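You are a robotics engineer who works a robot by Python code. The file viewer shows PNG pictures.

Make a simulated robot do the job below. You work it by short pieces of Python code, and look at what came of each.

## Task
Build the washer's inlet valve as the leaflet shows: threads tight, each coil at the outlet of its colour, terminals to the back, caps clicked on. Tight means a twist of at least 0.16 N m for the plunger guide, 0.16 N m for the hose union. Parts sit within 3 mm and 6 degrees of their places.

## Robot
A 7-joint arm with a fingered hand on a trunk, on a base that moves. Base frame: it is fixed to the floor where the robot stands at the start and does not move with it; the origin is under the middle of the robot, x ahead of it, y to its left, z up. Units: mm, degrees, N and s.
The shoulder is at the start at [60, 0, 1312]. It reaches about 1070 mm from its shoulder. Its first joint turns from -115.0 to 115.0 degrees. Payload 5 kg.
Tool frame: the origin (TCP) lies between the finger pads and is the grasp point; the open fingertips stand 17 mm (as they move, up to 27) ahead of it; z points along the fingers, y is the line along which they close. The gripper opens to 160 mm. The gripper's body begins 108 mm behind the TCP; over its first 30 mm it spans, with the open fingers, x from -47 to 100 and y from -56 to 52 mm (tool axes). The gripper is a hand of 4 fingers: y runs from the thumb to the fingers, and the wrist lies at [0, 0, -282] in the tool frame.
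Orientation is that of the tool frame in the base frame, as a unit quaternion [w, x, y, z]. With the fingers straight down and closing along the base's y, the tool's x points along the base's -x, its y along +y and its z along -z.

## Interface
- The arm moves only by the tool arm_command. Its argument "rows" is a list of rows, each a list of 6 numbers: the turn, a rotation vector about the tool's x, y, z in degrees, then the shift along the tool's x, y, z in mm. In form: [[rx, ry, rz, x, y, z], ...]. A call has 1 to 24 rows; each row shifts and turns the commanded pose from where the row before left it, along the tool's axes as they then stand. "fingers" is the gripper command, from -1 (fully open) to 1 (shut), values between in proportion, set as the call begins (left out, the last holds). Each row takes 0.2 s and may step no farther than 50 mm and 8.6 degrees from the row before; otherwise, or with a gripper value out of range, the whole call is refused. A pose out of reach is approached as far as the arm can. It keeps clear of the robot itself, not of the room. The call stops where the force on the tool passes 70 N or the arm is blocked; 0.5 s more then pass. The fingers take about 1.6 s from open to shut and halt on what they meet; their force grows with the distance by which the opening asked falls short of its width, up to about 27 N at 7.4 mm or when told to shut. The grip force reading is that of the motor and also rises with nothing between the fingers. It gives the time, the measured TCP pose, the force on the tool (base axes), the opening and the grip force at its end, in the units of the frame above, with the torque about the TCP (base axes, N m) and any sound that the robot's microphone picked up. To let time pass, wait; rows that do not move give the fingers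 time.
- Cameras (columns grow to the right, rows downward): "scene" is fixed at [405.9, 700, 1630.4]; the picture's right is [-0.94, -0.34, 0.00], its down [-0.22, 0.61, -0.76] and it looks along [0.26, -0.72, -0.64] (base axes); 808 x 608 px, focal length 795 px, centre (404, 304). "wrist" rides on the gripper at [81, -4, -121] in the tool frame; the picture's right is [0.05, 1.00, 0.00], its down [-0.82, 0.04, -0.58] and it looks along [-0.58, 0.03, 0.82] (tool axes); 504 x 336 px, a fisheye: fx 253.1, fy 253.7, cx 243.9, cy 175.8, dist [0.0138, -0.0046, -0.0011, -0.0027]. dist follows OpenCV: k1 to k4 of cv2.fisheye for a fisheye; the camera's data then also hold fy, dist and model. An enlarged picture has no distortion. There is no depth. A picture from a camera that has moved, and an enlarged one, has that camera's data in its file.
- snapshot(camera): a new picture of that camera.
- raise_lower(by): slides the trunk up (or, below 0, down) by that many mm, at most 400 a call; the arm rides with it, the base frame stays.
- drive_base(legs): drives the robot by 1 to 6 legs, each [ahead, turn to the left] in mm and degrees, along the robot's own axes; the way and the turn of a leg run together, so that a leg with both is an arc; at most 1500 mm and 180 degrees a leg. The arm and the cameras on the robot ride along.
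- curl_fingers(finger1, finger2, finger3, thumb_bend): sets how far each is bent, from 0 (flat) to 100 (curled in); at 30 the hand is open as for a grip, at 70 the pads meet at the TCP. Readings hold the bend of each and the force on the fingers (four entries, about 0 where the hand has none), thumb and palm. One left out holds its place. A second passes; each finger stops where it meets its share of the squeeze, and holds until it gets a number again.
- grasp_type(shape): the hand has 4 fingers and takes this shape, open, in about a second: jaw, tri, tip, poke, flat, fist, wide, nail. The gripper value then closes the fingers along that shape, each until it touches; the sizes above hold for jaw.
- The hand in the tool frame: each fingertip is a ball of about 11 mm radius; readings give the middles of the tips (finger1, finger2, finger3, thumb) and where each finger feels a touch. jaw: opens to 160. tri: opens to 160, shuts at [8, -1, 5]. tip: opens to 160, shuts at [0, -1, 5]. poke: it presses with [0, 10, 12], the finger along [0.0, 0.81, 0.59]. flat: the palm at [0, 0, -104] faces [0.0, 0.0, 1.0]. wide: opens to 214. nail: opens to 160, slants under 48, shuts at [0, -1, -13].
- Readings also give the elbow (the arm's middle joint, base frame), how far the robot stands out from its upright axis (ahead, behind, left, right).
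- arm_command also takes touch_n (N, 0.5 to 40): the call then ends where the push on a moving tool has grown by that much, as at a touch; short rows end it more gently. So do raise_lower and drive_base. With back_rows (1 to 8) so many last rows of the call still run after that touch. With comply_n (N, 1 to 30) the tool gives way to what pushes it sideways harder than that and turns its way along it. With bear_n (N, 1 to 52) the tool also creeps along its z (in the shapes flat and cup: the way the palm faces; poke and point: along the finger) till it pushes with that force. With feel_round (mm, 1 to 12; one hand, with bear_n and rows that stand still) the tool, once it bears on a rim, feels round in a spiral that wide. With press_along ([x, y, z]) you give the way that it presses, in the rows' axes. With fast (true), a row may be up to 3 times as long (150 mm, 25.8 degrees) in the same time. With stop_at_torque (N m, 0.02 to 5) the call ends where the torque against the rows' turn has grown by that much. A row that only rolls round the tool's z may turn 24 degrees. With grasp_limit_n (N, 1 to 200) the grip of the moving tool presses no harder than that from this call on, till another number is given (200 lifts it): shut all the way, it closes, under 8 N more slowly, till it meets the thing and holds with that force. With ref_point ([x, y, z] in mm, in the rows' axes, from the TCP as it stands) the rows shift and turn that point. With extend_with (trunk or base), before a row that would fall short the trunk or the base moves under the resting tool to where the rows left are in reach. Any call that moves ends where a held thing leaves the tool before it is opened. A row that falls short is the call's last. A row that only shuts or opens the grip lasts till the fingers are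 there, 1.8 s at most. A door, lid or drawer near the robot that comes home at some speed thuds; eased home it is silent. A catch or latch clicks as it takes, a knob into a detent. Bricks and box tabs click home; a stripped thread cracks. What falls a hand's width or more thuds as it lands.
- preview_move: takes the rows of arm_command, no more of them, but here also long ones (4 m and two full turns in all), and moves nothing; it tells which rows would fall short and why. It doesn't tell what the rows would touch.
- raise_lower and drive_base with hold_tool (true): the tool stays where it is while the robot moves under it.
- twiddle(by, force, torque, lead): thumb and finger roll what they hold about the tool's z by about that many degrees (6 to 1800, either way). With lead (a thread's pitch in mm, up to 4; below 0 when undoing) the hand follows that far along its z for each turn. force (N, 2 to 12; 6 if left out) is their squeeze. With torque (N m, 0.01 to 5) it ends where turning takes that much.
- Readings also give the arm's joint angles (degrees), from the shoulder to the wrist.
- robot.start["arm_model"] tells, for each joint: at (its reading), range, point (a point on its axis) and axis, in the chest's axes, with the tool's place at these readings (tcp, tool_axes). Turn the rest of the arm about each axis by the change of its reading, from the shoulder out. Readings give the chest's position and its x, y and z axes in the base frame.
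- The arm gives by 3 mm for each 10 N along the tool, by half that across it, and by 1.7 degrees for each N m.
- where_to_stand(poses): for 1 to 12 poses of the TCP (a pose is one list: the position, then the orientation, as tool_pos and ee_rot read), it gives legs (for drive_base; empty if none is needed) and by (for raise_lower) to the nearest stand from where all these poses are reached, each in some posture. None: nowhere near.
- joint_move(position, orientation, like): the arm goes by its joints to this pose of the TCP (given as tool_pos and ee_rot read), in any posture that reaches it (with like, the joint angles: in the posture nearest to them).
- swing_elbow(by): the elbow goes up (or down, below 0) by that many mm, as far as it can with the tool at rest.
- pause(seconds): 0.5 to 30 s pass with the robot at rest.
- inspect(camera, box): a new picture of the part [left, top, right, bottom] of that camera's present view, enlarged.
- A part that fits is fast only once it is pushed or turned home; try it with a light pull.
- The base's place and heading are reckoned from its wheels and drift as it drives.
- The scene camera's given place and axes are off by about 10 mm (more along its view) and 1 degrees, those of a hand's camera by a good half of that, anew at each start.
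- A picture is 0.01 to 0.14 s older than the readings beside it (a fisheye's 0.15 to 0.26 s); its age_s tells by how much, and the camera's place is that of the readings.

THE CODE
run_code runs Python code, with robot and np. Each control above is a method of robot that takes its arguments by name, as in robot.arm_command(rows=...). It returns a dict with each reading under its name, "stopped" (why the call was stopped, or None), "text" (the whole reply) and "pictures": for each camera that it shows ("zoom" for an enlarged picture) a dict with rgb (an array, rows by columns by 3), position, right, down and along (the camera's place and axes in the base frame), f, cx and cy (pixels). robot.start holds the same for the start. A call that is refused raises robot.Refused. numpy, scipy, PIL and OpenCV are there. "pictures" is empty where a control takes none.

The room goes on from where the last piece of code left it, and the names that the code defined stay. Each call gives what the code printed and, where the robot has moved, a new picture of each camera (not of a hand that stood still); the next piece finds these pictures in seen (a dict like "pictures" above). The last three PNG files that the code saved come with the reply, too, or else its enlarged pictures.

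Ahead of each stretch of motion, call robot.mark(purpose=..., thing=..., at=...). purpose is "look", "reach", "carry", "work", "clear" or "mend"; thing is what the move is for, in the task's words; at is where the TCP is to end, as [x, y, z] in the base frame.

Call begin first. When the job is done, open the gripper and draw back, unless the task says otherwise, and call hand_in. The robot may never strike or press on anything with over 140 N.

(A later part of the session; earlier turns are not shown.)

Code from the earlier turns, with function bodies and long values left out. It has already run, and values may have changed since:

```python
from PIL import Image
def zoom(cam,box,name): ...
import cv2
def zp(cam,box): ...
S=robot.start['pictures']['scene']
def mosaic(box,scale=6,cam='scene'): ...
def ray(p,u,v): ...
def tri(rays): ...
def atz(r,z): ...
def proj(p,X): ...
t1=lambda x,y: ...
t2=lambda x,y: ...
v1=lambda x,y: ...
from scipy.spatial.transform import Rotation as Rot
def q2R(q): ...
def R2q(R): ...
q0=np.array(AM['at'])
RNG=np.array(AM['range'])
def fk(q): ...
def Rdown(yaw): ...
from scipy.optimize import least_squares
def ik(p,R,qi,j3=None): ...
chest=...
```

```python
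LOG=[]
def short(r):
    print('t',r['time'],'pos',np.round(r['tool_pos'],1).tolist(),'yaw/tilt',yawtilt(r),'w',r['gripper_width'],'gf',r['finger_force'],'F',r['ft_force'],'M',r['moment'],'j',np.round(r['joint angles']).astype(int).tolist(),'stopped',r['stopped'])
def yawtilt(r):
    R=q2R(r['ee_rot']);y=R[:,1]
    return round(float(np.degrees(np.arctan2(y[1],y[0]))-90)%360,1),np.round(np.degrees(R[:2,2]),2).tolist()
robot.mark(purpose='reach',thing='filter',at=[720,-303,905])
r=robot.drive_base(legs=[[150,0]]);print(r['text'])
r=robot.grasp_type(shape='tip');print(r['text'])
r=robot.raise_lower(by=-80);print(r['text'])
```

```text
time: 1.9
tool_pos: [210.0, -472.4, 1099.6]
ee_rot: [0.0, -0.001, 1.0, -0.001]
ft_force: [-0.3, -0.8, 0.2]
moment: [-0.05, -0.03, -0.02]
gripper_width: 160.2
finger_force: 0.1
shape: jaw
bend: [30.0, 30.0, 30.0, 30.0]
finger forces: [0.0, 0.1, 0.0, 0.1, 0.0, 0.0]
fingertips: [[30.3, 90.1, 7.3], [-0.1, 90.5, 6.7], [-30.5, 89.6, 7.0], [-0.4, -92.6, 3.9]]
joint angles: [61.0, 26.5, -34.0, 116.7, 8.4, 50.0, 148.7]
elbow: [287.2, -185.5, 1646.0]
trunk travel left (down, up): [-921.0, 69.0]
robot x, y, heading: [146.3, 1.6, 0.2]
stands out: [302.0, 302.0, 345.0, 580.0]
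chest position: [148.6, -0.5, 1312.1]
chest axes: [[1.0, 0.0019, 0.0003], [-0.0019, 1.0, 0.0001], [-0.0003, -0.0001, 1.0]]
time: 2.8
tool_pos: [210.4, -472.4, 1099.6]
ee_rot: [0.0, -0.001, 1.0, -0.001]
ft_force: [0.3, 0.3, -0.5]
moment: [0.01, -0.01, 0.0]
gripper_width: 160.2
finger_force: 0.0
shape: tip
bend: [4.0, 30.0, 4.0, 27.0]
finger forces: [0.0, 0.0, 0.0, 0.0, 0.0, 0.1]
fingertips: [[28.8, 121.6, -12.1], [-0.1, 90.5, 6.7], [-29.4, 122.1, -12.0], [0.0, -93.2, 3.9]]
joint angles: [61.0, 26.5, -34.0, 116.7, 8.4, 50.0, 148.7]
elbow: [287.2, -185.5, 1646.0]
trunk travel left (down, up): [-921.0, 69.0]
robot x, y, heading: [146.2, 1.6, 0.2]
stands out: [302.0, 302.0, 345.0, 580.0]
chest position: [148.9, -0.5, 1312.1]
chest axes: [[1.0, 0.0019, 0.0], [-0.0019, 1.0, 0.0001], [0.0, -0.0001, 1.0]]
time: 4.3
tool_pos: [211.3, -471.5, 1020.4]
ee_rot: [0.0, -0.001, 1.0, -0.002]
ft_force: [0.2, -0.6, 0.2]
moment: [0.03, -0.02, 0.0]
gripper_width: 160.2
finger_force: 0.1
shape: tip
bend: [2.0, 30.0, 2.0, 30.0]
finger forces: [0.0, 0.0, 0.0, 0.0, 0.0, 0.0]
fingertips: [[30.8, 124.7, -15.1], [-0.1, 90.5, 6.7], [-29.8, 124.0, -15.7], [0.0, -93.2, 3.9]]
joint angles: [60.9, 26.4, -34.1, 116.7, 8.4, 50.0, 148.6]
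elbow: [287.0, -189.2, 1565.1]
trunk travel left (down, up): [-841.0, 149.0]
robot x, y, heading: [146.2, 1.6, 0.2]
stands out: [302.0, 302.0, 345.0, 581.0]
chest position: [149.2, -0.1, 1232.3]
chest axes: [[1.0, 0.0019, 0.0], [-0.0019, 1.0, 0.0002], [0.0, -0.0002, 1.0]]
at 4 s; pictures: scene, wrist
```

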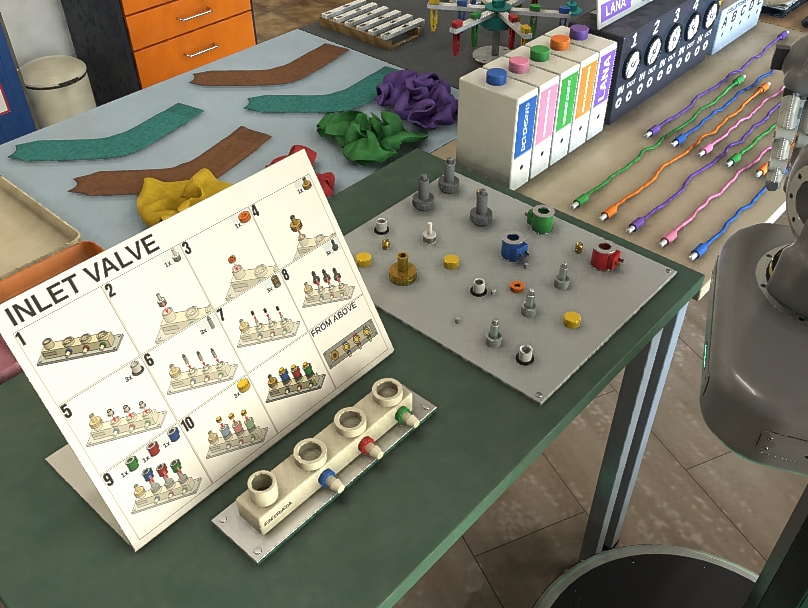

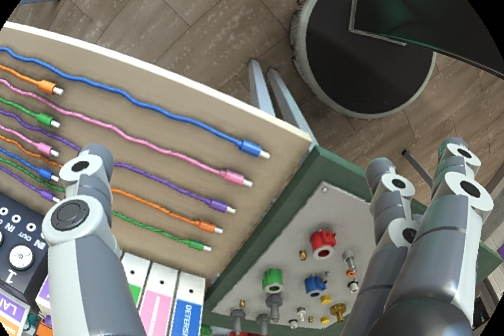

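```python
from scipy import ndimage as ndi
from PIL import ImageDraw
CUR=r
def fishproj(p,X):
    d=np.array(X,float)-p['position'];c=np.array([d@p['right'],d@p['down'],d@p['along']])
    if p.get('model')!='fisheye': return np.array([p['cx']+p['f']*c[0]/c[2],p['cy']+p['f']*c[1]/c[2]])
    rr=np.hypot(c[0],c[1]);th=np.arctan2(rr,c[2]);k=p['dist']
    td=th*(1+k[0]*th**2+k[1]*th**4+k[2]*th**6+k[3]*th**8)
    return np.array([p['cx']+p['f']*td*c[0]/max(rr,1e-9),p['cy']+p['fy']*td*c[1]/max(rr,1e-9)])
CORR={'scene':np.zeros(6),'wrist':np.zeros(6)}   # rotvec (rad) and shift (mm) in the camera's own axes
def fix(p,cam,c=None):
    c=CORR[cam] if c is None else c
    R=np.array([p['right'],p['down'],p['along']],float).T
    U,_,Vt=np.linalg.svd(R);R=U@Vt
    R2=R@Rot.from_rotvec(c[:3]).as_matrix()
    q=dict(p);q['position']=np.array(p['position'])+R@c[3:6];q['right'],q['down'],q['along']=R2.T
    return q
def snap(cam): return robot.snapshot(camera=cam)['pictures'][cam]
def look(cam,X,half,base):
    """enlarged raw picture round the point X (half-size in mm)"""
    b=fix(base,cam);uv=fishproj(b,X);D=np.linalg.norm(np.array(X)-b['position'])
    H,W=base['rgb'].shape[:2]
    if not(0<uv[0]<W and 0<uv[1]<H): return None
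    h=max(half*base['f']/D,H/12 if cam=='scene' else W/12)
    bx=[max(uv[0]-h,0),max(uv[1]-h,0),min(uv[0]+h,W),min(uv[1]+h,H)]
    return zp(cam,[float(x) for x in bx])
def projN(p,X):
    d=X-p['position'];z=d@p['along']
    return p['cx']+p['f']*(d@p['right'])/z,p['cy']+p['f']*(d@p['down'])/z
OFF=0.0
def rect(p,C,half,res=0.15):
    n=int(half/res);g=np.arange(-n,n+1)*res
    X=np.stack(np.broadcast_arrays(C[0]+g[None,:],C[1]-g[:,None],C[2]+0*g[None,:]),-1)
    u,v=projN(p,X)
    return cv2.remap(p['rgb'],(u-0.5).astype(np.float32),(v-0.5).astype(np.float32),cv2.INTER_CUBIC,borderMode=cv2.BORDER_REPLICATE),n
def fitc(p,C,r0,dr=0.8,search=4,res=0.15,arc=None,sig=1.5):
    """p corrected pinhole picture. Finds a level circle near C; returns centre in the plane z=C[2], radius, score, picture"""
    C=np.array(C,float)
    im,n=rect(p,C,r0+dr+search+2,res)
    f=np.sqrt(im.astype(np.float32)+4)*10
    gx=np.stack([ndi.gaussian_filter(f[...,k],sig,order=(0,1)) for k in range(3)],-1)
    gy=np.stack([ndi.gaussian_filter(f[...,k],sig,order=(1,0)) for k in range(3)],-1)
    a=np.linspace(0,2*np.pi,72,endpoint=False) if arc is None else np.radians(np.linspace(arc[0],arc[1],48))
    ca,sa=np.cos(a),-np.sin(a)
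    def score(cx,cy,rr):
        x=(cx[...,None]+rr*ca).astype(np.float32);y=(cy[...,None]+rr*sa).astype(np.float32)
        sh=x.shape;x=x.reshape(-1,sh[-1]);y=y.reshape(-1,sh[-1])
        g=cv2.remap(gx,x,y,cv2.INTER_LINEAR)*ca[None,:,None]+cv2.remap(gy,x,y,cv2.INTER_LINEAR)*sa[None,:,None]
        return np.sqrt(np.linalg.norm(g,axis=-1)).mean(-1).reshape(sh[:-1])
    best=(-1,)
    s=np.arange(-search/res,search/res+.1,1.5);cx,cy=np.meshgrid(n+s,n+s)
    for rr in np.arange(r0-dr,r0+dr+1e-6,res)/res:
        sc=score(cx,cy,rr);i=np.unravel_index(sc.argmax(),sc.shape)
        if sc[i]>best[0]: best=(sc[i],cx[i],cy[i],rr)
    s=np.arange(-1.5,1.6,.25);cx,cy=np.meshgrid(best[1]+s,best[2]+s)
    for rr in best[3]+np.arange(-1,1.1,.25):
        sc=score(cx,cy,rr);i=np.unravel_index(sc.argmax(),sc.shape)
        if sc[i]>best[0]: best=(sc[i],cx[i],cy[i],rr)
    sc,x,y,rr=best
    vis=im.copy()
    for k in range(0,len(a),2): cv2.circle(vis,(int(round(x+rr*ca[k])),int(round(y+rr*sa[k]))),1,(255,0,255),-1)
    return C+np.array([(x-n)*res,-(y-n)*res,0]),rr*res,sc,vis
def montage(ims,name,size=170,cols=7,labels=None):
    rows=(len(ims)+cols-1)//cols;out=Image.new('RGB',(size*min(cols,len(ims)),size*rows))
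    for i,im in enumerate(ims):
        t=Image.fromarray(im).resize((size,size),Image.LANCZOS)
        if labels: ImageDraw.Draw(t).text((2,2),labels[i],fill=(255,255,255))
        out.paste(t,(size*(i%cols),size*(i//cols)))
    out.save(name)
# name: scene pixel, height, radius of the top circle
F0={'red':(t2(988,339),906,16),'blue':(t2(439,284),906,16),'green':(t2(622,125),906,16),
'capA':(t1(667,713),882,11),'capB':(t1(142,700),882,11),'capC':(t2(793,761),882,11),
'diaA':(t2(235,549),890,7),'diaB':(t1(248,486),890,7),'diaC':(t2(516,953),890,7),
'ring':(t2(464,570),879,10),'union':(t1(376,692),914,7.5),'rivA':((668.5,271.5),873,4.5),'rivB':((538.5,394.5),873,4.5),
'inlet':(v1(371,730),920,14),'sb':(v1(661,545),908,17),'sr':(v1(901,352),908,17),'sg':(v1(1124,174),908,17)}
FE={k:dict(X=atz(ray(S,*uv),z),r=rr) for k,(uv,z,rr) in F0.items()}
OBS=[]
def measure(cam,names,tag,search=4,dr=0.8,name='m.png',store=True):
    base=snap(cam);ims=[];lab=[];out={}
    for k in names:
        f=FE[k];p=look(cam,f['X'],f['r']+search+4,base)
        if p is None: continue
        pc=fix(p,cam);c,rr,sc,vis=fitc(pc,f['X'],f['r'],dr,search)
        raw={a:b for a,b in p.items() if a!='rgb'}
        o=dict(cam=cam,tag=tag,name=k,p=raw,uv=proj(pc,c),ang=rr/((c-pc['position'])[2]*-1),c=c,r=rr,sc=sc)
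        out[k]=o;ims.append(vis);lab.append(k)
        if store: OBS.append(o)
    if ims: montage(ims,name,labels=lab)
    print(tag,{k:(np.round(o['c'][:2]-FE[k]['X'][:2],1).tolist(),round(o['r'],2),round(float(o['sc']),1)) for k,o in out.items()})
    return out
o=measure('scene',list(FE),'s0',search=2,dr=1.5)
```

```text
s0 {'red': ([-0.2, 0.1], np.float64(17.65), 2.0), 'blue': ([-0.0, 0.1], np.float64(17.65), 1.8), 'green': ([-0.0, -0.9], np.float64(17.65), 2.4), 'capA': ([-0.4, 0.8], np.float64(12.01), 2.7), 'capB': ([-0.1, 0.8], np.float64(12.01), 2.7), 'capC': ([-0.5, 0.3], np.float64(12.05), 2.8), 'diaA': ([-0.4, 1.4], np.float64(6.4), 4.5), 'diaB': ([-0.5, 0.9], np.float64(6.36), 4.1), 'diaC': ([-0.3, 1.3], np.float64(6.44), 4.5), 'ring': ([-0.2, 0.5], np.float64(10.79), 2.8), 'union': ([-0.1, 0.3], np.float64(8.81), 2.8), 'rivA': ([0.3, 0.0], np.float64(3.6), 2.3), 'rivB': ([-0.8, -0.3], np.float64(4.2), 2.8), 'inlet': ([0.1, 0.1], np.float64(15.39), 3.4), 'sb': ([0.3, -0.0], np.float64(18.65), 2.5), 'sr': ([0.2, 0.2], np.float64(18.65), 2.3), 'sg': ([0.1, -0.3], np.float64(18.65), 2.5)}
at 4 s; pictures: m.png
```

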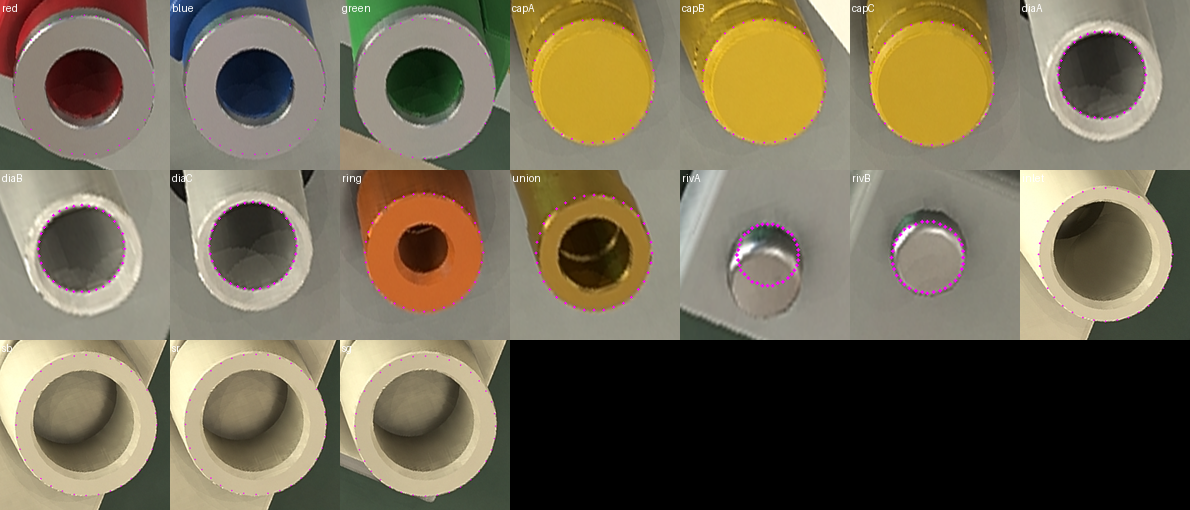

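```python
for k in ('rivA','rivB'): FE.pop(k)
for k in FE: FE[k]['X']=o[k]['c']
for k in ('red','blue','green'): FE[k]['r']=9.9
for k in ('capA','capB','capC'): FE[k]['r']=12
for k in ('diaA','diaB','diaC'): FE[k]['r']=6.4
FE['ring']['r']=10.8;FE['union']['r']=8.8;FE['inlet']['r']=15.4
for k in ('sb','sr','sg'): FE[k]['r']=18.8
OBS.clear()
o=measure('scene',list(FE),'s0',search=2,dr=0.6,name='m0.png')
for k in FE: FE[k]['X']=o[k]['c']
o=measure('wrist',['red','blue','green','capA','capB','diaA','diaB','ring','union'],'w0',search=16,dr=0.6)
```

```text
s0 {'red': ([-0.0, -0.8], np.float64(9.75), 4.5), 'blue': ([0.1, -0.7], np.float64(9.79), 4.5), 'green': ([-0.0, 0.5], np.float64(9.79), 4.4), 'capA': ([-0.0, 0.0], np.float64(12.0), 2.7), 'capB': ([-0.0, 0.1], np.float64(11.96), 2.7), 'capC': ([-0.0, -0.0], np.float64(12.08), 2.8), 'diaA': ([-0.0, 0.0], np.float64(6.4), 4.7), 'diaB': ([0.0, -0.0], np.float64(6.36), 4.1), 'diaC': ([0.0, 0.0], np.float64(6.44), 4.4), 'ring': ([0.0, 0.0], np.float64(10.8), 2.8), 'union': ([0.0, 0.0], np.float64(8.8), 2.8), 'inlet': ([-0.0, 0.0], np.float64(15.4), 3.3), 'sb': ([-0.1, 0.1], np.float64(18.91), 3.1), 'sr': ([-0.1, 0.1], np.float64(18.91), 3.1), 'sg': ([-0.2, 0.6], np.float64(19.21), 3.4)}
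w0 {'red': ([-14.4, 11.7], np.float64(9.6), 4.1), 'blue': ([-15.2, 10.8], np.float64(9.6), 3.6), 'green': ([-16.1, 14.0], np.float64(9.64), 3.8), 'capA': ([-13.0, 10.5], np.float64(11.93), 1.9), 'capB': ([-10.2, 10.2], np.float64(12.11), 1.8), 'diaA': ([-14.4, 7.0], np.float64(6.1), 3.5), 'diaB': ([-12.9, 10.3], np.float64(6.03), 3.0), 'ring': ([-14.8, 6.9], np.float64(10.58), 2.1), 'union': ([-15.3, 6.0], np.float64(8.84), 1.8)}
at 4 s; pictures: m0.png, m.png
```

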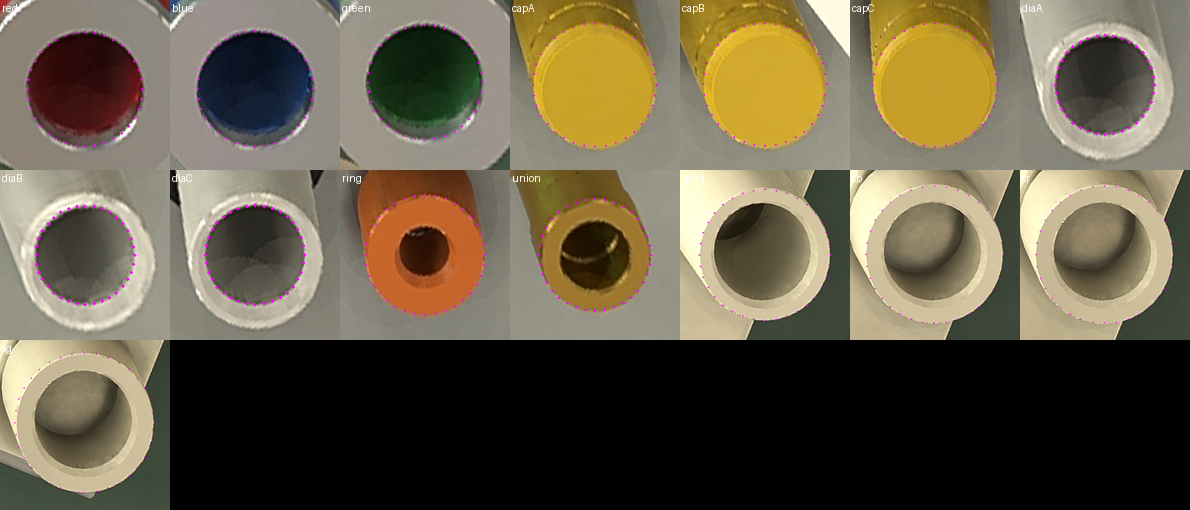

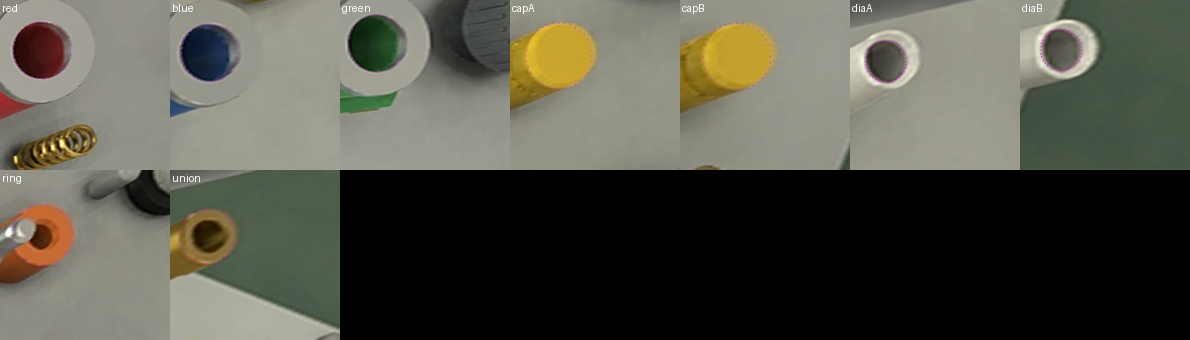

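```python
def pose(r=None):
    r=r or CUR;return np.array(r['tool_pos'],float),q2R(r['ee_rot'])
def fv(w): return float(np.clip(1-2*w/160,-1,1))
def curyaw(): return yawtilt(CUR)[0]
def plan(wps,yaw=None,vmax=45,wmax=8.2,rad=40,yawspan=(0,1),tilt=None,ease=(.3,.6,.85),endease=None):
    """rows along a rounded path through wps; yaw is the final yaw, unwrapped against YAW"""
    p0,R0=pose();P=[p0]+[np.array(w,float) for w in wps]
    pts=[P[0]]
    for i in range(1,len(P)-1):
        a,b,c=P[i-1],P[i],P[i+1]
        la=np.linalg.norm(b-a);lc=np.linalg.norm(c-b)
        rr=rad[i-1] if hasattr(rad,'__len__') else rad
        ra=min(rr,la*(.95 if i==1 else .5));rc=min(rr,lc*(.95 if i==len(P)-2 else .5))
        s=b+(a-b)/max(la,1e-9)*ra;e=b+(c-b)/max(lc,1e-9)*rc
        for t in np.linspace(0,1,20): pts.append((1-t)**2*s+2*t*(1-t)*b+t*t*e)
    pts.append(P[-1]);pts=np.array(pts)
    L=np.r_[0,np.cumsum(np.linalg.norm(np.diff(pts,axis=0),axis=1))];L=L+np.arange(len(L))*1e-7
    u=np.linspace(0,1,801);X=np.stack([np.interp(u*L[-1],L,pts[:,k]) for k in range(3)],1)
    y0=curyaw();y0=y0+360*round((YAW-y0)/360)
    y1=y0 if yaw is None else yaw
    fr=np.clip((u-yawspan[0])/(yawspan[1]-yawspan[0]),0,1);Y=y0+(y1-y0)*fr
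    T0=Rot.from_matrix(R0@Rdown(y0).T).as_rotvec();T1=np.zeros(3) if tilt is None else np.radians(np.array(tilt,float))
    cost=np.maximum(np.linalg.norm(np.diff(X,axis=0),axis=1)/vmax,(np.abs(np.diff(Y))+np.degrees(np.linalg.norm(T1-T0))/800)/wmax)
    Cc=np.r_[0,np.cumsum(cost+1e-9)];tot=Cc[-1]
    ee=ease if endease is None else endease
    n=1
    while True:
        wts=np.ones(n)
        for i in range(n):
            if i<len(ease): wts[i]=min(wts[i],ease[i])
            if n-1-i<len(ee): wts[i]=min(wts[i],ee[n-1-i])
        if wts.sum()>=tot: break
        n+=1
    uu=np.interp(np.cumsum(wts)/wts.sum()*tot,Cc,u);rows=[];p,R=p0,R0;path=[]
    for t in uu:
        pn=np.array([np.interp(t,u,X[:,k]) for k in range(3)]);yn=np.interp(t,u,Y)
        Rn=Rot.from_rotvec(T0+(T1-T0)*t).as_matrix()@Rdown(yn)
        rows.append([float(x) for x in np.r_[np.degrees(Rot.from_matrix(R.T@Rn).as_rotvec()),R.T@(pn-p)].round(3)]);p,R=pn,Rn;path.append((pn,yn))
    return rows,y1,path
YAW=0.
def cmd(rows,quiet=False,**kw):
    global CUR
    CUR=robot.arm_command(rows=rows,**kw)
    if not quiet: short(CUR)
    extra=[l for l in CUR['text'].split('\n') if l.split(':')[0] not in KEYS]
    if extra: print('   >>',extra)
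    return CUR
KEYS={l.split(':')[0] for l in robot.start['text'].split('\n')}
def go(wps,yaw=None,w=None,check=True,kw={},**pk):
    global YAW
    rows,y1,path=plan(wps,yaw,**pk)
    if check and len(rows)>3:
        pv=robot.preview_move(rows=rows[:24])['text']
        if 'short' in pv and 'no row' not in pv.lower() and 'none' not in pv.lower(): print('PREVIEW',pv);raise RuntimeError('preview')
    k=dict(kw)
    if w is not None: k['fingers']=fv(w)
    for i in range(0,len(rows),24):
        cmd(rows[i:i+24],**k)
        if CUR['stopped']: break
    YAW=y1
    return CUR
rows,y1,path=plan([(450,-370,1020)],yaw=35)
print(len(rows));print(robot.preview_move(rows=rows))
```

```text
9
{'stopped': None, 'text': 'every row is in reach\nfingertips at the last pose, as now bent (base frame): [[354.0, -286.0, 1035.0], [398.0, -296.0, 1013.0], [403.0, -251.0, 1035.0], [503.0, -446.0, 1015.0]]', 'every row is in reach': '', 'fingertips at the last pose, as now bent (base frame)': [[354.0, -286.0, 1035.0], [398.0, -296.0, 1013.0], [403.0, -251.0, 1035.0], [503.0, -446.0, 1015.0]], 'pictures': {}}
at 4 s; pictures: scene, wrist
```

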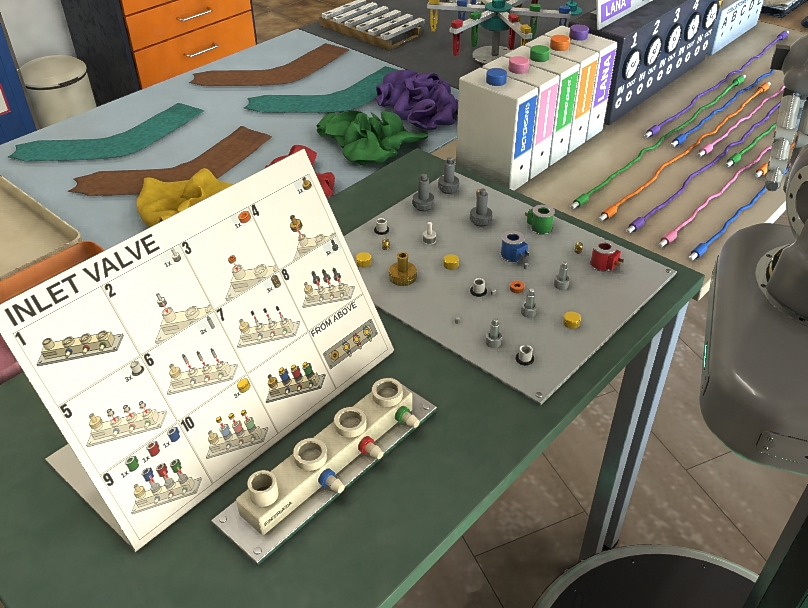

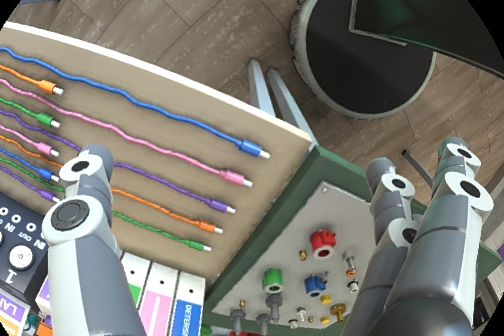

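```python
TOP0={'filter':(t1(538,498),907),'g1':(t1(657,114),935),'g2':(t1(502,213),935),'g3':(t1(856,301),935),
'plA':(t2(746,437),914),'plB':(t2(548,599),914),'plC':(t2(331,777),914),
'spA':(t1(275,600),886),'spB':(t2(835,322),886),'spC':(t1(836,304),886)}
PX={k:atz(ray(S,*uv),z) for k,(uv,z) in TOP0.items()}
for k in FE: PX[k]=FE[k]['X'].copy()
ZT=870.
def shape_of(k):
    if k=='filter': return [(10,15),(4,37)]
    if k[0]=='g' and len(k)==2: return [(19,24),(9,65)]
    if k.startswith('pl'): return [(10,14),(6,44)]
    if k.startswith('sp'): return [(6,17)]
    if k in('red','blue','green'): return [(30,32),(19,37)]
    if k.startswith('cap'): return [(12,13)]
    if k.startswith('dia'): return [(12,4),(8,21)]
    if k=='ring': return [(11,9)]
    if k=='union': return [(21,20),(9,45)]
    return []
GONE=set()
LA=atz(ray(S,135,549),865);LB=atz(ray(S,393,350),865);LT=np.array([827.5,-109,1124.])
def handpts(w):
    P=[]
    def seg(a,b,r):
        for t in np.linspace(0,1,10): P.append(list(np.array(a)*(1-t)+np.array(b)*t)+[r])
    for x in(30,-30): seg((x,45,-112),(x,124.5,-15),13)
    seg((0,11+w/2,5),(0,35+w/2,-35),12);seg((0,35+w/2,-35),(0,50,-105),14)
    seg((0,-13-w/2,4),(0,-40-w/2,-35),12);seg((0,-40-w/2,-35),(0,-50,-105),14)
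    seg((85,-15,-125),(85,15,-125),22)
    for y in(-35,0,35): seg((-30,y,-130),(30,y,-130),26)
    return np.array(P)
def clear(pos,yaw,w,skip=()):
    H=handpts(w);W=H[:,:3]@Rdown(yaw).T+pos;best=(1e9,'')
    for k,X in PX.items():
        if k in skip or k in GONE: continue
        for rr,h in shape_of(k):
            d=np.hypot(np.maximum(np.hypot(*(W[:,:2]-X[:2]).T)-rr,0),np.maximum(W[:,2]-ZT-h,0))-H[:,3]
            best=min(best,(round(d.min()),k))
    e1=LA-LB;e2=LT-LB;D=W-LB;a=np.clip(D@e1/(e1@e1),0,1);b=np.clip(D@e2/(e2@e2),0,1)
    d=np.linalg.norm(D-a[:,None]*e1-b[:,None]*e2,axis=1)-H[:,3];best=min(best,(round(d.min()),'leaflet'))
    n=np.array([.41,.912]);D=W[:,:2]-np.array([635.,-525]);along=D@np.array([.912,-.41])
    d=np.sqrt(np.maximum(D@n,0)**2+np.maximum(-along,0)**2+np.maximum(W[:,2]-1060,0)**2)-H[:,3];best=min(best,(round(d.min()),'binder'))
    return best
def scan(k,z,w):
    print(k,[(y,)+clear(np.r_[PX[k][:2],z],y,w,(k,)) for y in range(30,231,10)])
print({k:v.round(0).tolist() for k,v in PX.items()})
scan('filter',905,30);scan('ring',887,40)
o_,d_=ray(S,532,97);print('binder top',o_+d_*((np.array([635,-525])-o_[:2])@d_[:2])/(d_[:2]@d_[:2]))
```

```text
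{'filter': [724.0, -311.0, 907.0], 'g1': [741.0, -469.0, 935.0], 'g2': [766.0, -402.0, 935.0], 'g3': [660.0, -391.0, 935.0], 'plA': [500.0, -270.0, 914.0], 'plB': [532.0, -191.0, 914.0], 'plC': [564.0, -111.0, 914.0], 'spA': [785.0, -271.0, 886.0], 'spB': [491.0, -366.0, 886.0], 'spC': [683.0, -465.0, 886.0], 'red': [450.0, -344.0, 906.0], 'blue': [589.0, -320.0, 906.0], 'green': [560.0, -410.0, 906.0], 'capA': [672.0, -263.0, 882.0], 'capB': [804.0, -222.0, 882.0], 'capC': [468.0, -190.0, 882.0], 'diaA': [613.0, -212.0, 890.0], 'diaB': [808.0, -313.0, 890.0], 'diaC': [514.0, -92.0, 890.0], 'ring': [560.0, -238.0, 879.0], 'union': [733.0, -206.0, 914.0], 'inlet': [735.0, 244.0, 920.0], 'sb': [708.0, 178.0, 908.0], 'sr': [684.0, 117.0, 908.0], 'sg': [659.0, 56.0, 908.0]}
filter [(30, 20, 'diaA'), (40, 20, 'diaA'), (50, 25, 'capA'), (60, 11, 'blue'), (70, 1, 'blue'), (80, 0, 'blue'), (90, 1, 'blue'), (100, 0, 'blue'), (110, 0, 'blue'), (120, -5, 'g3'), (130, -6, 'g3'), (140, 7, 'g3'), (150, -4, 'g3'), (160, -6, 'g3'), (170, 5, 'g3'), (180, -1, 'g2'), (190, -6, 'g2'), (200, 3, 'g2'), (210, 1, 'g2'), (220, -6, 'g2'), (230, 1, 'g2')]
ring [(30, -12, 'plB'), (40, -8, 'plB'), (50, 0, 'plB'), (60, 8, 'plB'), (70, 11, 'capC'), (80, 10, 'capC'), (90, 9, 'diaA'), (100, 3, 'diaA'), (110, -8, 'red'), (120, -13, 'red'), (130, -9, 'red'), (140, -12, 'red'), (150, -13, 'red'), (160, -3, 'red'), (170, 2, 'green'), (180, -2, 'blue'), (190, -2, 'blue'), (200, -7, 'plB'), (210, -12, 'plB'), (220, -9, 'plB'), (230, 0, 'plB')]
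binder top [ 620.3908832  -527.55265821 1043.39741487]
at 4 s; pictures: none, as the robot has not moved
```

```python
def go(wps,yaw=None,w=None,check=True,kw={},**pk):
    global YAW
    rows,y1,path=plan(wps,yaw,**pk)
    if check and len(rows)>3:
        pv=robot.preview_move(rows=rows[:24])['text']
        if 'every row is in reach' not in pv: print('PREVIEW',pv);raise RuntimeError('preview')
    k=dict(kw)
    if w is not None: k['fingers']=fv(w)
    for i in range(0,len(rows),24):
        cmd(rows[i:i+24],**k)
        if CUR['stopped']: break
    YAW=y1
    return CUR
go([(490,-375,1010)],yaw=25,w=32)
print(CUR['fingertips'],CUR['bend'])
TR=['red','blue','green','capA','capB','capC','diaA','diaB','diaC','ring','union']
o=measure('wrist',TR,'w1',search=16,dr=0.6)
```

```text
t 6.8 pos [489.8, -375.0, 1008.2] yaw/tilt (25.1, [0.01, 0.47]) w 35.6 gf 5.0 F [0.5, -0.1, 0.9] M [-0.02, 0.03, -0.02] j [28, 26, -30, 117, 7, 48, 162] stopped None
   >> ["joints allow a turn about the tool's z of: [110.0, -360.0]"]
[[30.2, 124.3, -14.3], [0.0, 23.7, 6.7], [-29.6, 123.6, -14.5], [0.0, -33.3, 3.8]] [2.0, 64.0, 2.0, 60.0]
w1 {'red': ([-5.4, 12.6], np.float64(9.38), 4.9), 'blue': ([-10.4, 11.2], np.float64(9.49), 5.0), 'green': ([-10.3, 15.9], np.float64(9.52), 4.5), 'capA': ([-10.5, 10.1], np.float64(11.74), 2.5), 'capB': ([-10.9, 9.2], np.float64(11.85), 2.2), 'capC': ([-5.0, 7.6], np.float64(11.63), 2.8), 'diaA': ([-9.5, 6.4], np.float64(6.25), 4.3), 'diaB': ([-14.0, 10.0], np.float64(6.18), 3.7), 'diaC': ([-6.1, 2.3], np.float64(6.21), 3.9), 'ring': ([-0.5, -11.2], np.float64(10.13), 1.3), 'union': ([-12.9, 4.8], np.float64(8.65), 2.6)}
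at 7 s; pictures: scene, wrist, m.png
```

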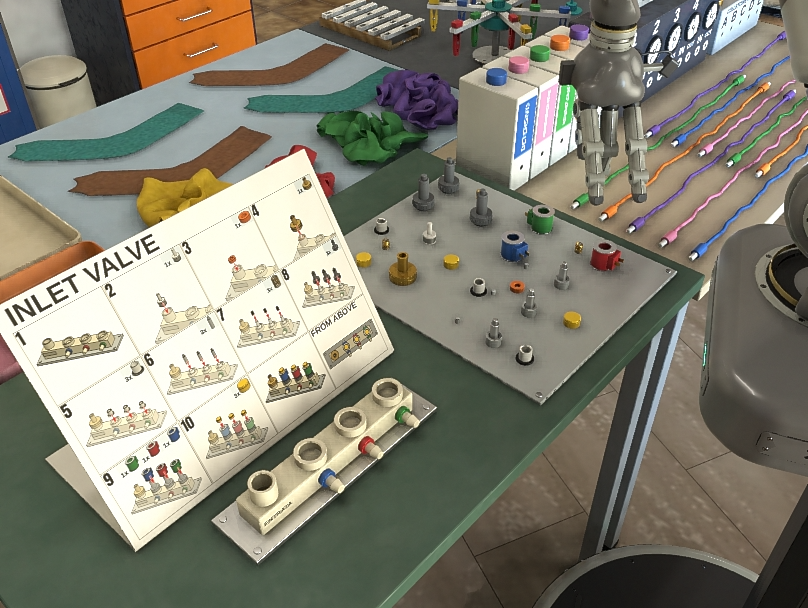

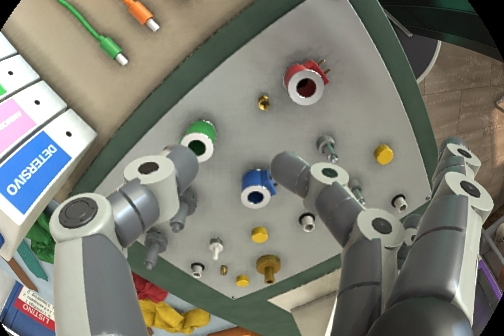

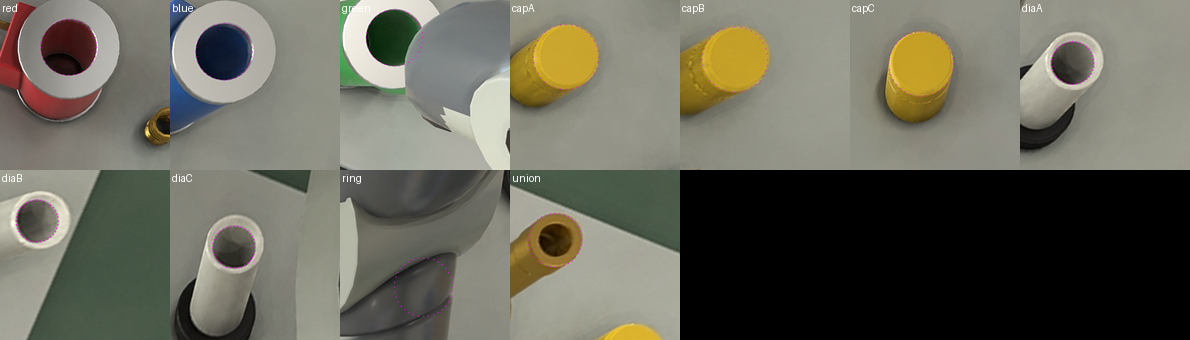

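```python
def drop(tag,*names):
    OBS[:]=[o for o in OBS if not(o['tag']==tag and o['name'] in names)]
drop('w1','ring');drop('w0','ring')
GRP={'red':'coil','blue':'coil','green':'coil','capA':'cap','capB':'cap','capC':'cap','diaA':'dia','diaB':'dia','diaC':'dia','sb':'sock','sr':'sock','sg':'sock'}
SIGP=[0.4,0.08]
VIEW={}
def ba(verbose=True):
    names=sorted({o['name'] for o in OBS});tags=sorted({o['tag'] for o in OBS if o['cam']=='wrist'})
    x0=np.r_[CORR['scene'],CORR['wrist'],np.zeros(6*len(tags)),np.concatenate([FE[k]['X'] for k in names])]
    Z0={k:FE[k]['X'][2] for k in names}
    def f(x,det=False):
        X={k:x[12+6*len(tags)+3*i:][:3] for i,k in enumerate(names)};res=[];D=[];cache={}
        for o in OBS:
            c=x[:6] if o['cam']=='scene' else x[6:12]+x[12+6*tags.index(o['tag']):][:6]
            key=(o['cam'],o['tag'])
            if key not in cache: cache[key]=fix(o['p'],o['cam'],c)
            p=dict(cache[key]);p.update(f=o['p']['f'],cx=o['p']['cx'],cy=o['p']['cy'])
            oo,d=ray(p,*o['uv']);v=X[o['name']]-oo;e=v-d*(v@d);dist=np.linalg.norm(v)
            s=(0.15+dist*0.0004 if o['cam']=='wrist' else .35)/max(-d[2],.3)*o.get('k',1)
            res+=list(e/s);D.append((o['tag'],o['name'],np.linalg.norm(e)))
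        res+=list(x[:3]/np.radians(1))+list(x[3:6]/np.array([10,10,20]))+list(x[6:9]/np.radians(.6))+list(x[9:12]/5)
        for i in range(len(tags)):
            v=x[12+6*i:][:6];res+=list(v[:3]/np.radians(SIGP[1]))+list(v[3:]/SIGP[0])
        for g in set(GRP.values()):
            ks=[k for k in names if GRP.get(k)==g]
            if ks: zm=np.mean([X[k][2] for k in ks]);res+=[(X[k][2]-zm)/.15 for k in ks]
        res+=[(X[k][2]-Z0[k])/30 for k in names]
        return (X,D) if det else np.array(res)
    sc=np.r_[np.tile([.01,.01,.01,3,3,3],2+len(tags)),np.ones(3*len(names))*3]
    s=least_squares(f,x0,loss='soft_l1',x_scale=sc)
    X,D=f(s.x,True);CORR['scene']=s.x[:6].copy();CORR['wrist']=s.x[6:12].copy()
    for i,t in enumerate(tags): VIEW[t]=s.x[12+6*i:][:6].copy()
    sd=np.sqrt(np.diag(np.linalg.pinv(s.jac.T@s.jac)))
    for k in names: FE[k]['X']=X[k].copy()
    if verbose:
        for nm,i in(('scene',0),('wrist',6)): print(nm,np.degrees(s.x[i:i+3]).round(2),s.x[i+3:i+6].round(1),'sd',np.degrees(sd[i:i+3]).round(2),sd[i+3:i+6].round(1))
        print({k:X[k].round(1).tolist() for k in names});print('sd',sd[-3:].round(1),'rms',np.sqrt(np.mean([d[2]**2 for d in D])).round(2),'worst',[(a,b,round(float(c),1)) for a,b,c in sorted(D,key=lambda d:-d[2])[:5]])
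ba()
Sc=fix(S,'scene');dz=FE['red']['X'][2]-906
print(atz(ray(Sc,*TOP0['filter'][0]),907+dz))
```

```text
scene [-0.48 -0.02  0.48] [ 0.   4.5 -9.1] sd [0.27 0.34 0.27] [6.5 6.9 9.6]
wrist [ 0.61 -0.11  0.07] [ 1.   2.2 -1.9] sd [0.17 0.29 0.32] [4.9 4.6 4.5]
{'blue': [583.2, -305.1, 897.9], 'capA': [667.0, -248.9, 874.5], 'capB': [799.2, -209.3, 874.5], 'capC': [463.1, -174.4, 874.5], 'diaA': [608.6, -199.1, 881.7], 'diaB': [803.4, -300.7, 881.7], 'diaC': [510.1, -79.2, 881.7], 'green': [553.2, -393.6, 897.9], 'inlet': [731.3, 259.3, 920.0], 'red': [443.8, -327.6, 897.9], 'ring': [553.4, -213.7, 879.0], 'sb': [704.1, 194.4, 908.0], 'sg': [653.5, 74.3, 908.0], 'sr': [679.0, 134.3, 908.0], 'union': [728.4, -194.6, 905.4]}
sd [5.4 5.  5.1] rms 0.09 worst [('w0', 'diaB', 0.2), ('w0', 'green', 0.2), ('w0', 'red', 0.2), ('w0', 'blue', 0.2), ('w1', 'capB', 0.2)]
[ 719.05219112 -298.28674484  898.91910125]
at 7 s; pictures: none, as the robot has not moved
```

```python
go([(705,-303,990),(719,-298,950)],yaw=45,rad=60)
print(CUR['fingertips'],CUR['bend'])
o=measure('wrist',TR,'w2',search=5,dr=0.6)
p=zp('wrist',[130,80,360,260]);Image.fromarray(p['rgb']).save('a.png');PA=p
p=zp('scene',[350,60,560,260]);Image.fromarray(p['rgb']).save('b.png');PB=p
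```

```text
t 9.1 pos [718.1, -298.6, 949.1] yaw/tilt (45.2, [-0.06, -0.15]) w 32.1 gf 0.1 F [0.8, 0.2, -0.3] M [-0.01, 0.0, -0.02] j [9, 46, -30, 94, 14, 55, 159] stopped None
   >> ["joints allow a turn about the tool's z of: [80.0, -360.0]"]
[[30.0, 124.9, -14.7], [-0.3, 25.8, 6.2], [-30.1, 124.9, -14.9], [-0.2, -28.5, 3.7]] [1.0, 62.0, 1.0, 62.0]
w2 {'blue': ([-1.3, -1.6], np.float64(9.79), 4.4), 'capA': ([-1.1, -1.6], np.float64(11.96), 2.9), 'capB': ([-1.0, -1.9], np.float64(12.0), 2.8), 'capC': ([-1.9, -0.6], np.float64(12.15), 2.4), 'diaA': ([-1.1, -1.4], np.float64(6.48), 4.6), 'diaB': ([1.0, -2.6], np.float64(6.29), 1.3), 'diaC': ([-1.6, -0.7], np.float64(6.36), 3.7), 'ring': ([5.0, -3.5], np.float64(10.69), 0.7), 'union': ([-1.0, -2.0], np.float64(8.8), 2.4)}
at 9 s; pictures: scene, wrist, m.png, a.png, b.png
```

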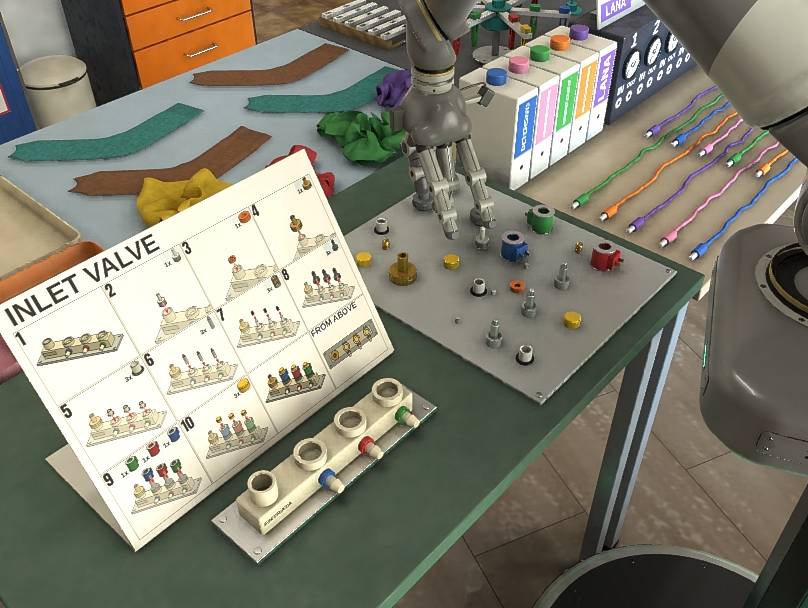

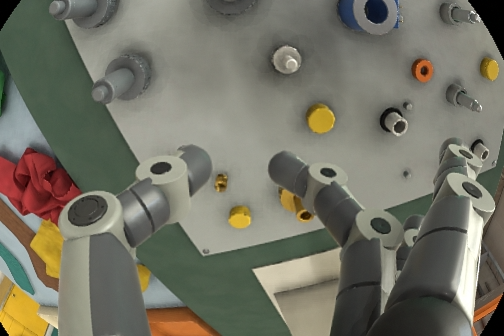

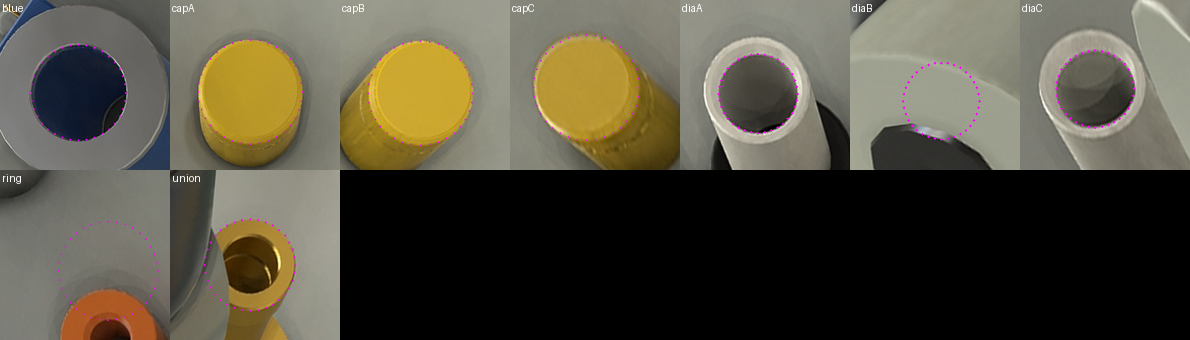

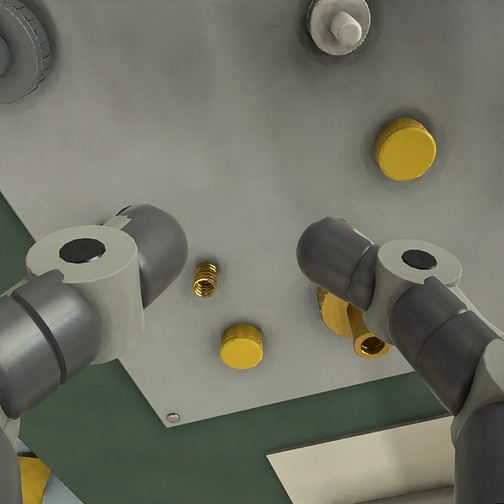

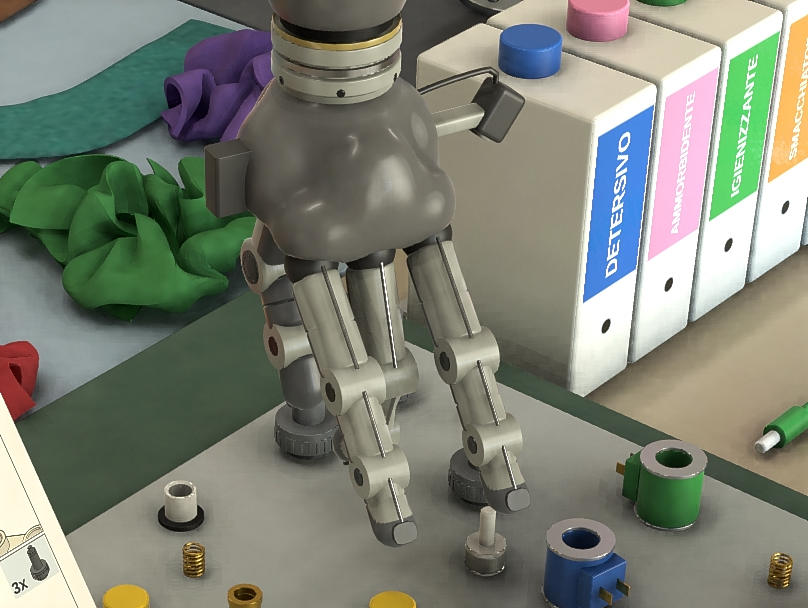

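```python
drop('w2','ring','diaB')
FE['ring']['X']=atz(ray(fix(S,'scene'),*t2(464,570)),870.5)
o=measure('wrist',['ring'],'w2',search=5,dr=0.6,name='m0.png')
ba()
W=snap('wrist');Sn=snap('scene')
p=zp('wrist',[255,25,325,95]);Image.fromarray(p['rgb']).save('a.png');PA=p
p=zp('scene',[420,190,555,290]);Image.fromarray(p['rgb']).save('b.png');PB=p
```

```text
w2 {'ring': ([-1.2, -1.6], np.float64(10.8), 2.8)}
scene [-0.49  0.08  0.6 ] [-1.3  3.  -4.7] sd [0.22 0.3  0.24] [5.1 5.6 6.2]
wrist [ 0.58 -0.34  0.14] [-0.3  0.5 -1.1] sd [0.13 0.22 0.28] [4.1 4.1 4.2]
{'blue': [583.2, -308.3, 896.4], 'capA': [667.3, -252.6, 872.8], 'capB': [799.6, -213.5, 872.8], 'capC': [463.7, -177.4, 872.8], 'diaA': [609.0, -202.7, 880.0], 'diaB': [803.5, -304.7, 880.0], 'diaC': [510.9, -82.7, 880.0], 'green': [553.0, -396.5, 896.4], 'inlet': [732.2, 256.1, 920.0], 'red': [443.9, -330.3, 896.4], 'ring': [555.6, -228.0, 868.4], 'sb': [704.9, 191.5, 908.0], 'sg': [654.1, 71.9, 908.0], 'sr': [679.7, 131.7, 908.0], 'union': [728.9, -198.6, 903.6]}
sd [3.8 3.6 4.4] rms 0.16 worst [('w0', 'diaB', 0.5), ('w0', 'green', 0.4), ('w0', 'red', 0.3), ('w0', 'union', 0.3), ('w0', 'diaA', 0.2)]
at 9 s; pictures: m0.png, a.png, b.png
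```

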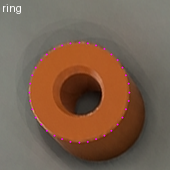

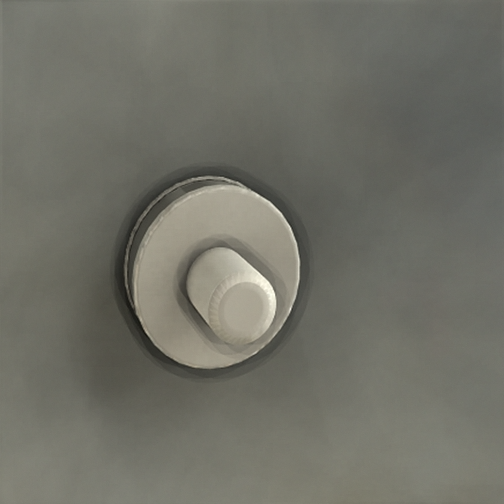

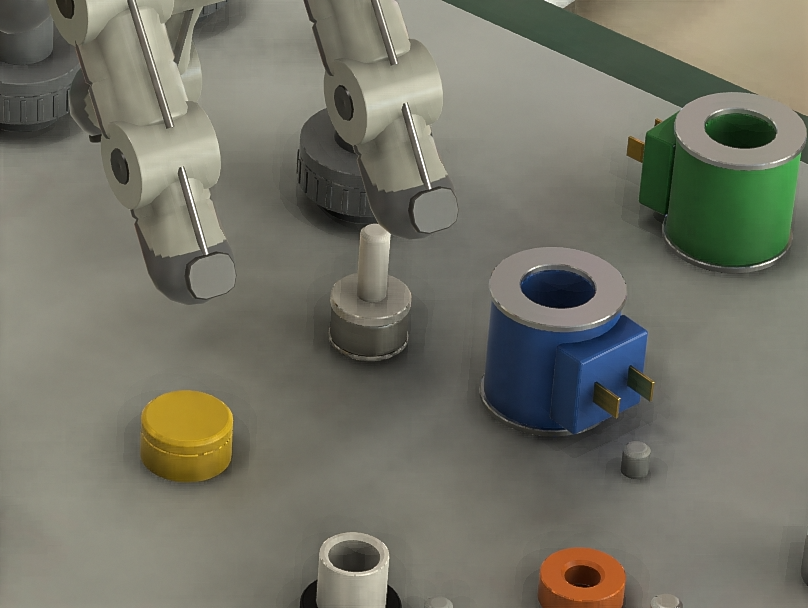

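```python
x,e=tri([ray(fix(PA,'wrist',CORR['wrist']+VIEW['w2']),243,310),ray(fix(PB,'scene'),376,231)]);print('filter top',x,e)
def tipsW(r=None):
    r=r or CUR;p,R=pose(r);return np.array(r['fingertips'])@R.T+p
def draw_sphere(im,p,C,r,col=(255,0,255)):
    v=C-p['position'];D=np.linalg.norm(v);v/=D;a=np.cross(v,[0,1,.3]);a/=np.linalg.norm(a);b=np.cross(v,a)
    for t in np.linspace(0,2*np.pi,60):
        X=C-v*r*r/D+(a*np.cos(t)+b*np.sin(t))*r*np.sqrt(1-r*r/D/D);u=proj(p,X);cv2.circle(im,(int(u[0]),int(u[1])),1,col,-1)
T=tipsW();ims=[];TP=[]
for i,rr in((3,12.5),(1,10),(0,10)):
    p=look('wrist',T[i],22,W);TP.append(p);pc=fix(p,'wrist');im=p['rgb'].copy();draw_sphere(im,pc,T[i],rr);ims.append(cv2.resize(im,(504,504)))
Image.fromarray(np.hstack(ims)).save('a.png')
im=PB['rgb'].copy()
for i in range(4): draw_sphere(im,fix(PB,'scene'),T[i],10)
Image.fromarray(im[:330,:520]).resize((1040,660)).save('b.png')
```

```text
filter top [ 646.70832528 -315.68283092  896.44171573] [np.float64(11.746788718582069), np.float64(11.74678871858207)]
at 9 s; pictures: a.png, b.png
```

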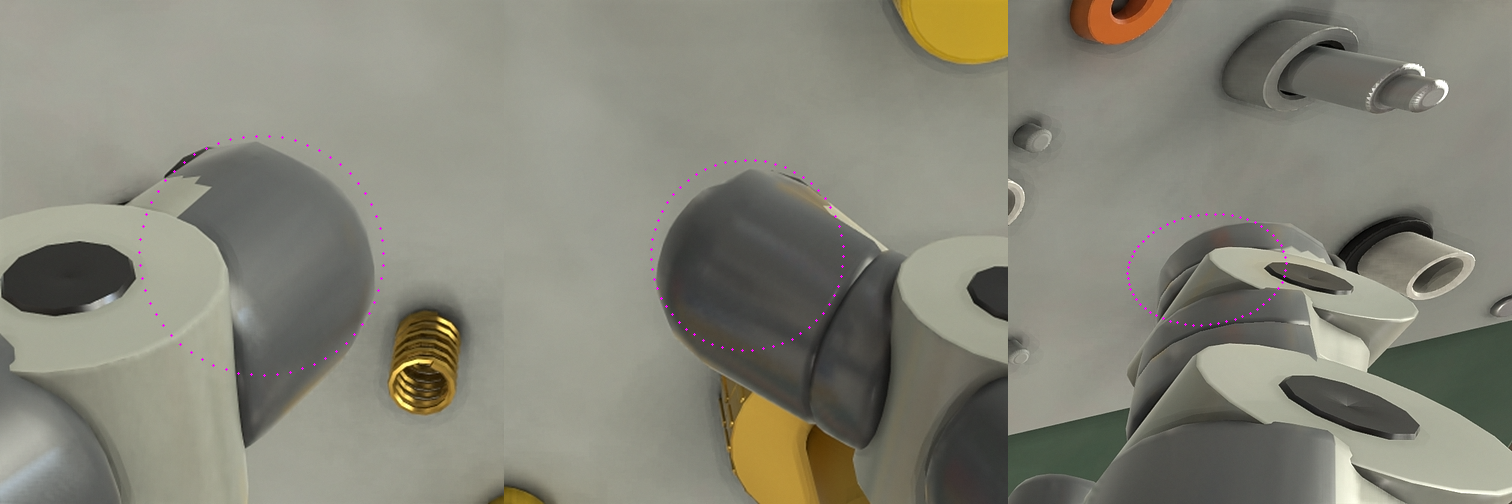

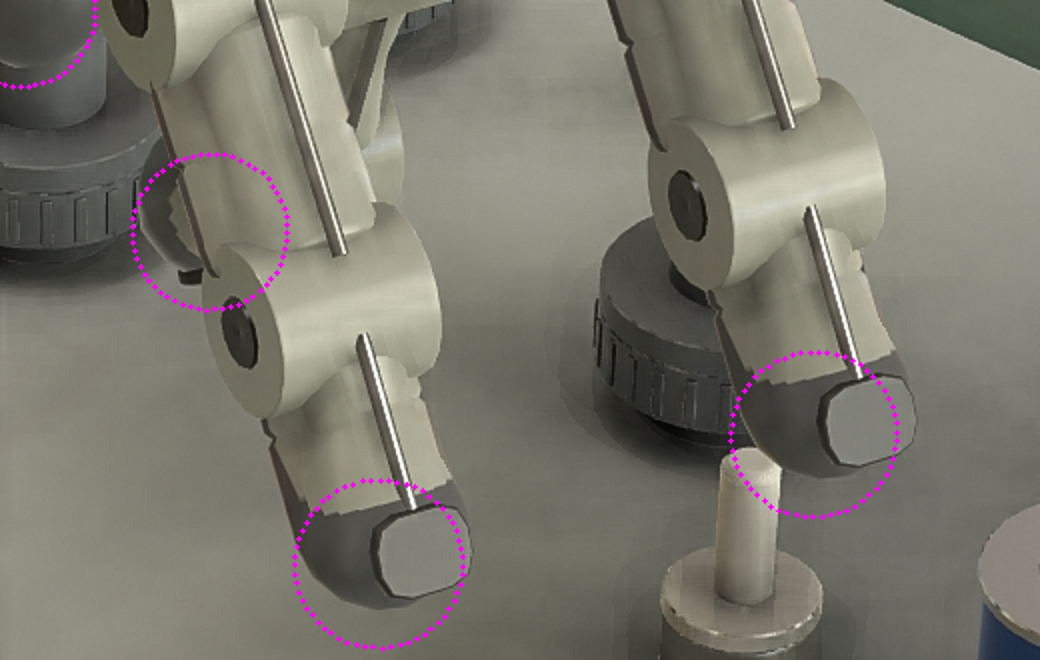

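```python
r=robot.snapshot(camera='wrist');print(r['text'],r['pictures']['wrist']['age_s'])
CUR=robot.pause(seconds=0.5);short(CUR)
W=snap('wrist');Sn=snap('scene');print(W['age_s'],Sn['age_s'])
p=zp('wrist',[255,15,345,105]);Image.fromarray(p['rgb']).save('a.png');PA=p
p=zp('scene',[420,190,555,290]);Image.fromarray(p['rgb']).save('b.png');PB=p
```

```text
taken 0.241
t 9.9 pos [718.1, -298.6, 949.2] yaw/tilt (45.0, [0.04, -0.11]) w 32.1 gf 0.1 F [0.3, -0.1, 0.4] M [0.03, -0.04, 0.06] j [9, 46, -30, 94, 14, 55, 159] stopped None
0.248 0.042
at 10 s; pictures: scene, wrist, a.png, b.png
```

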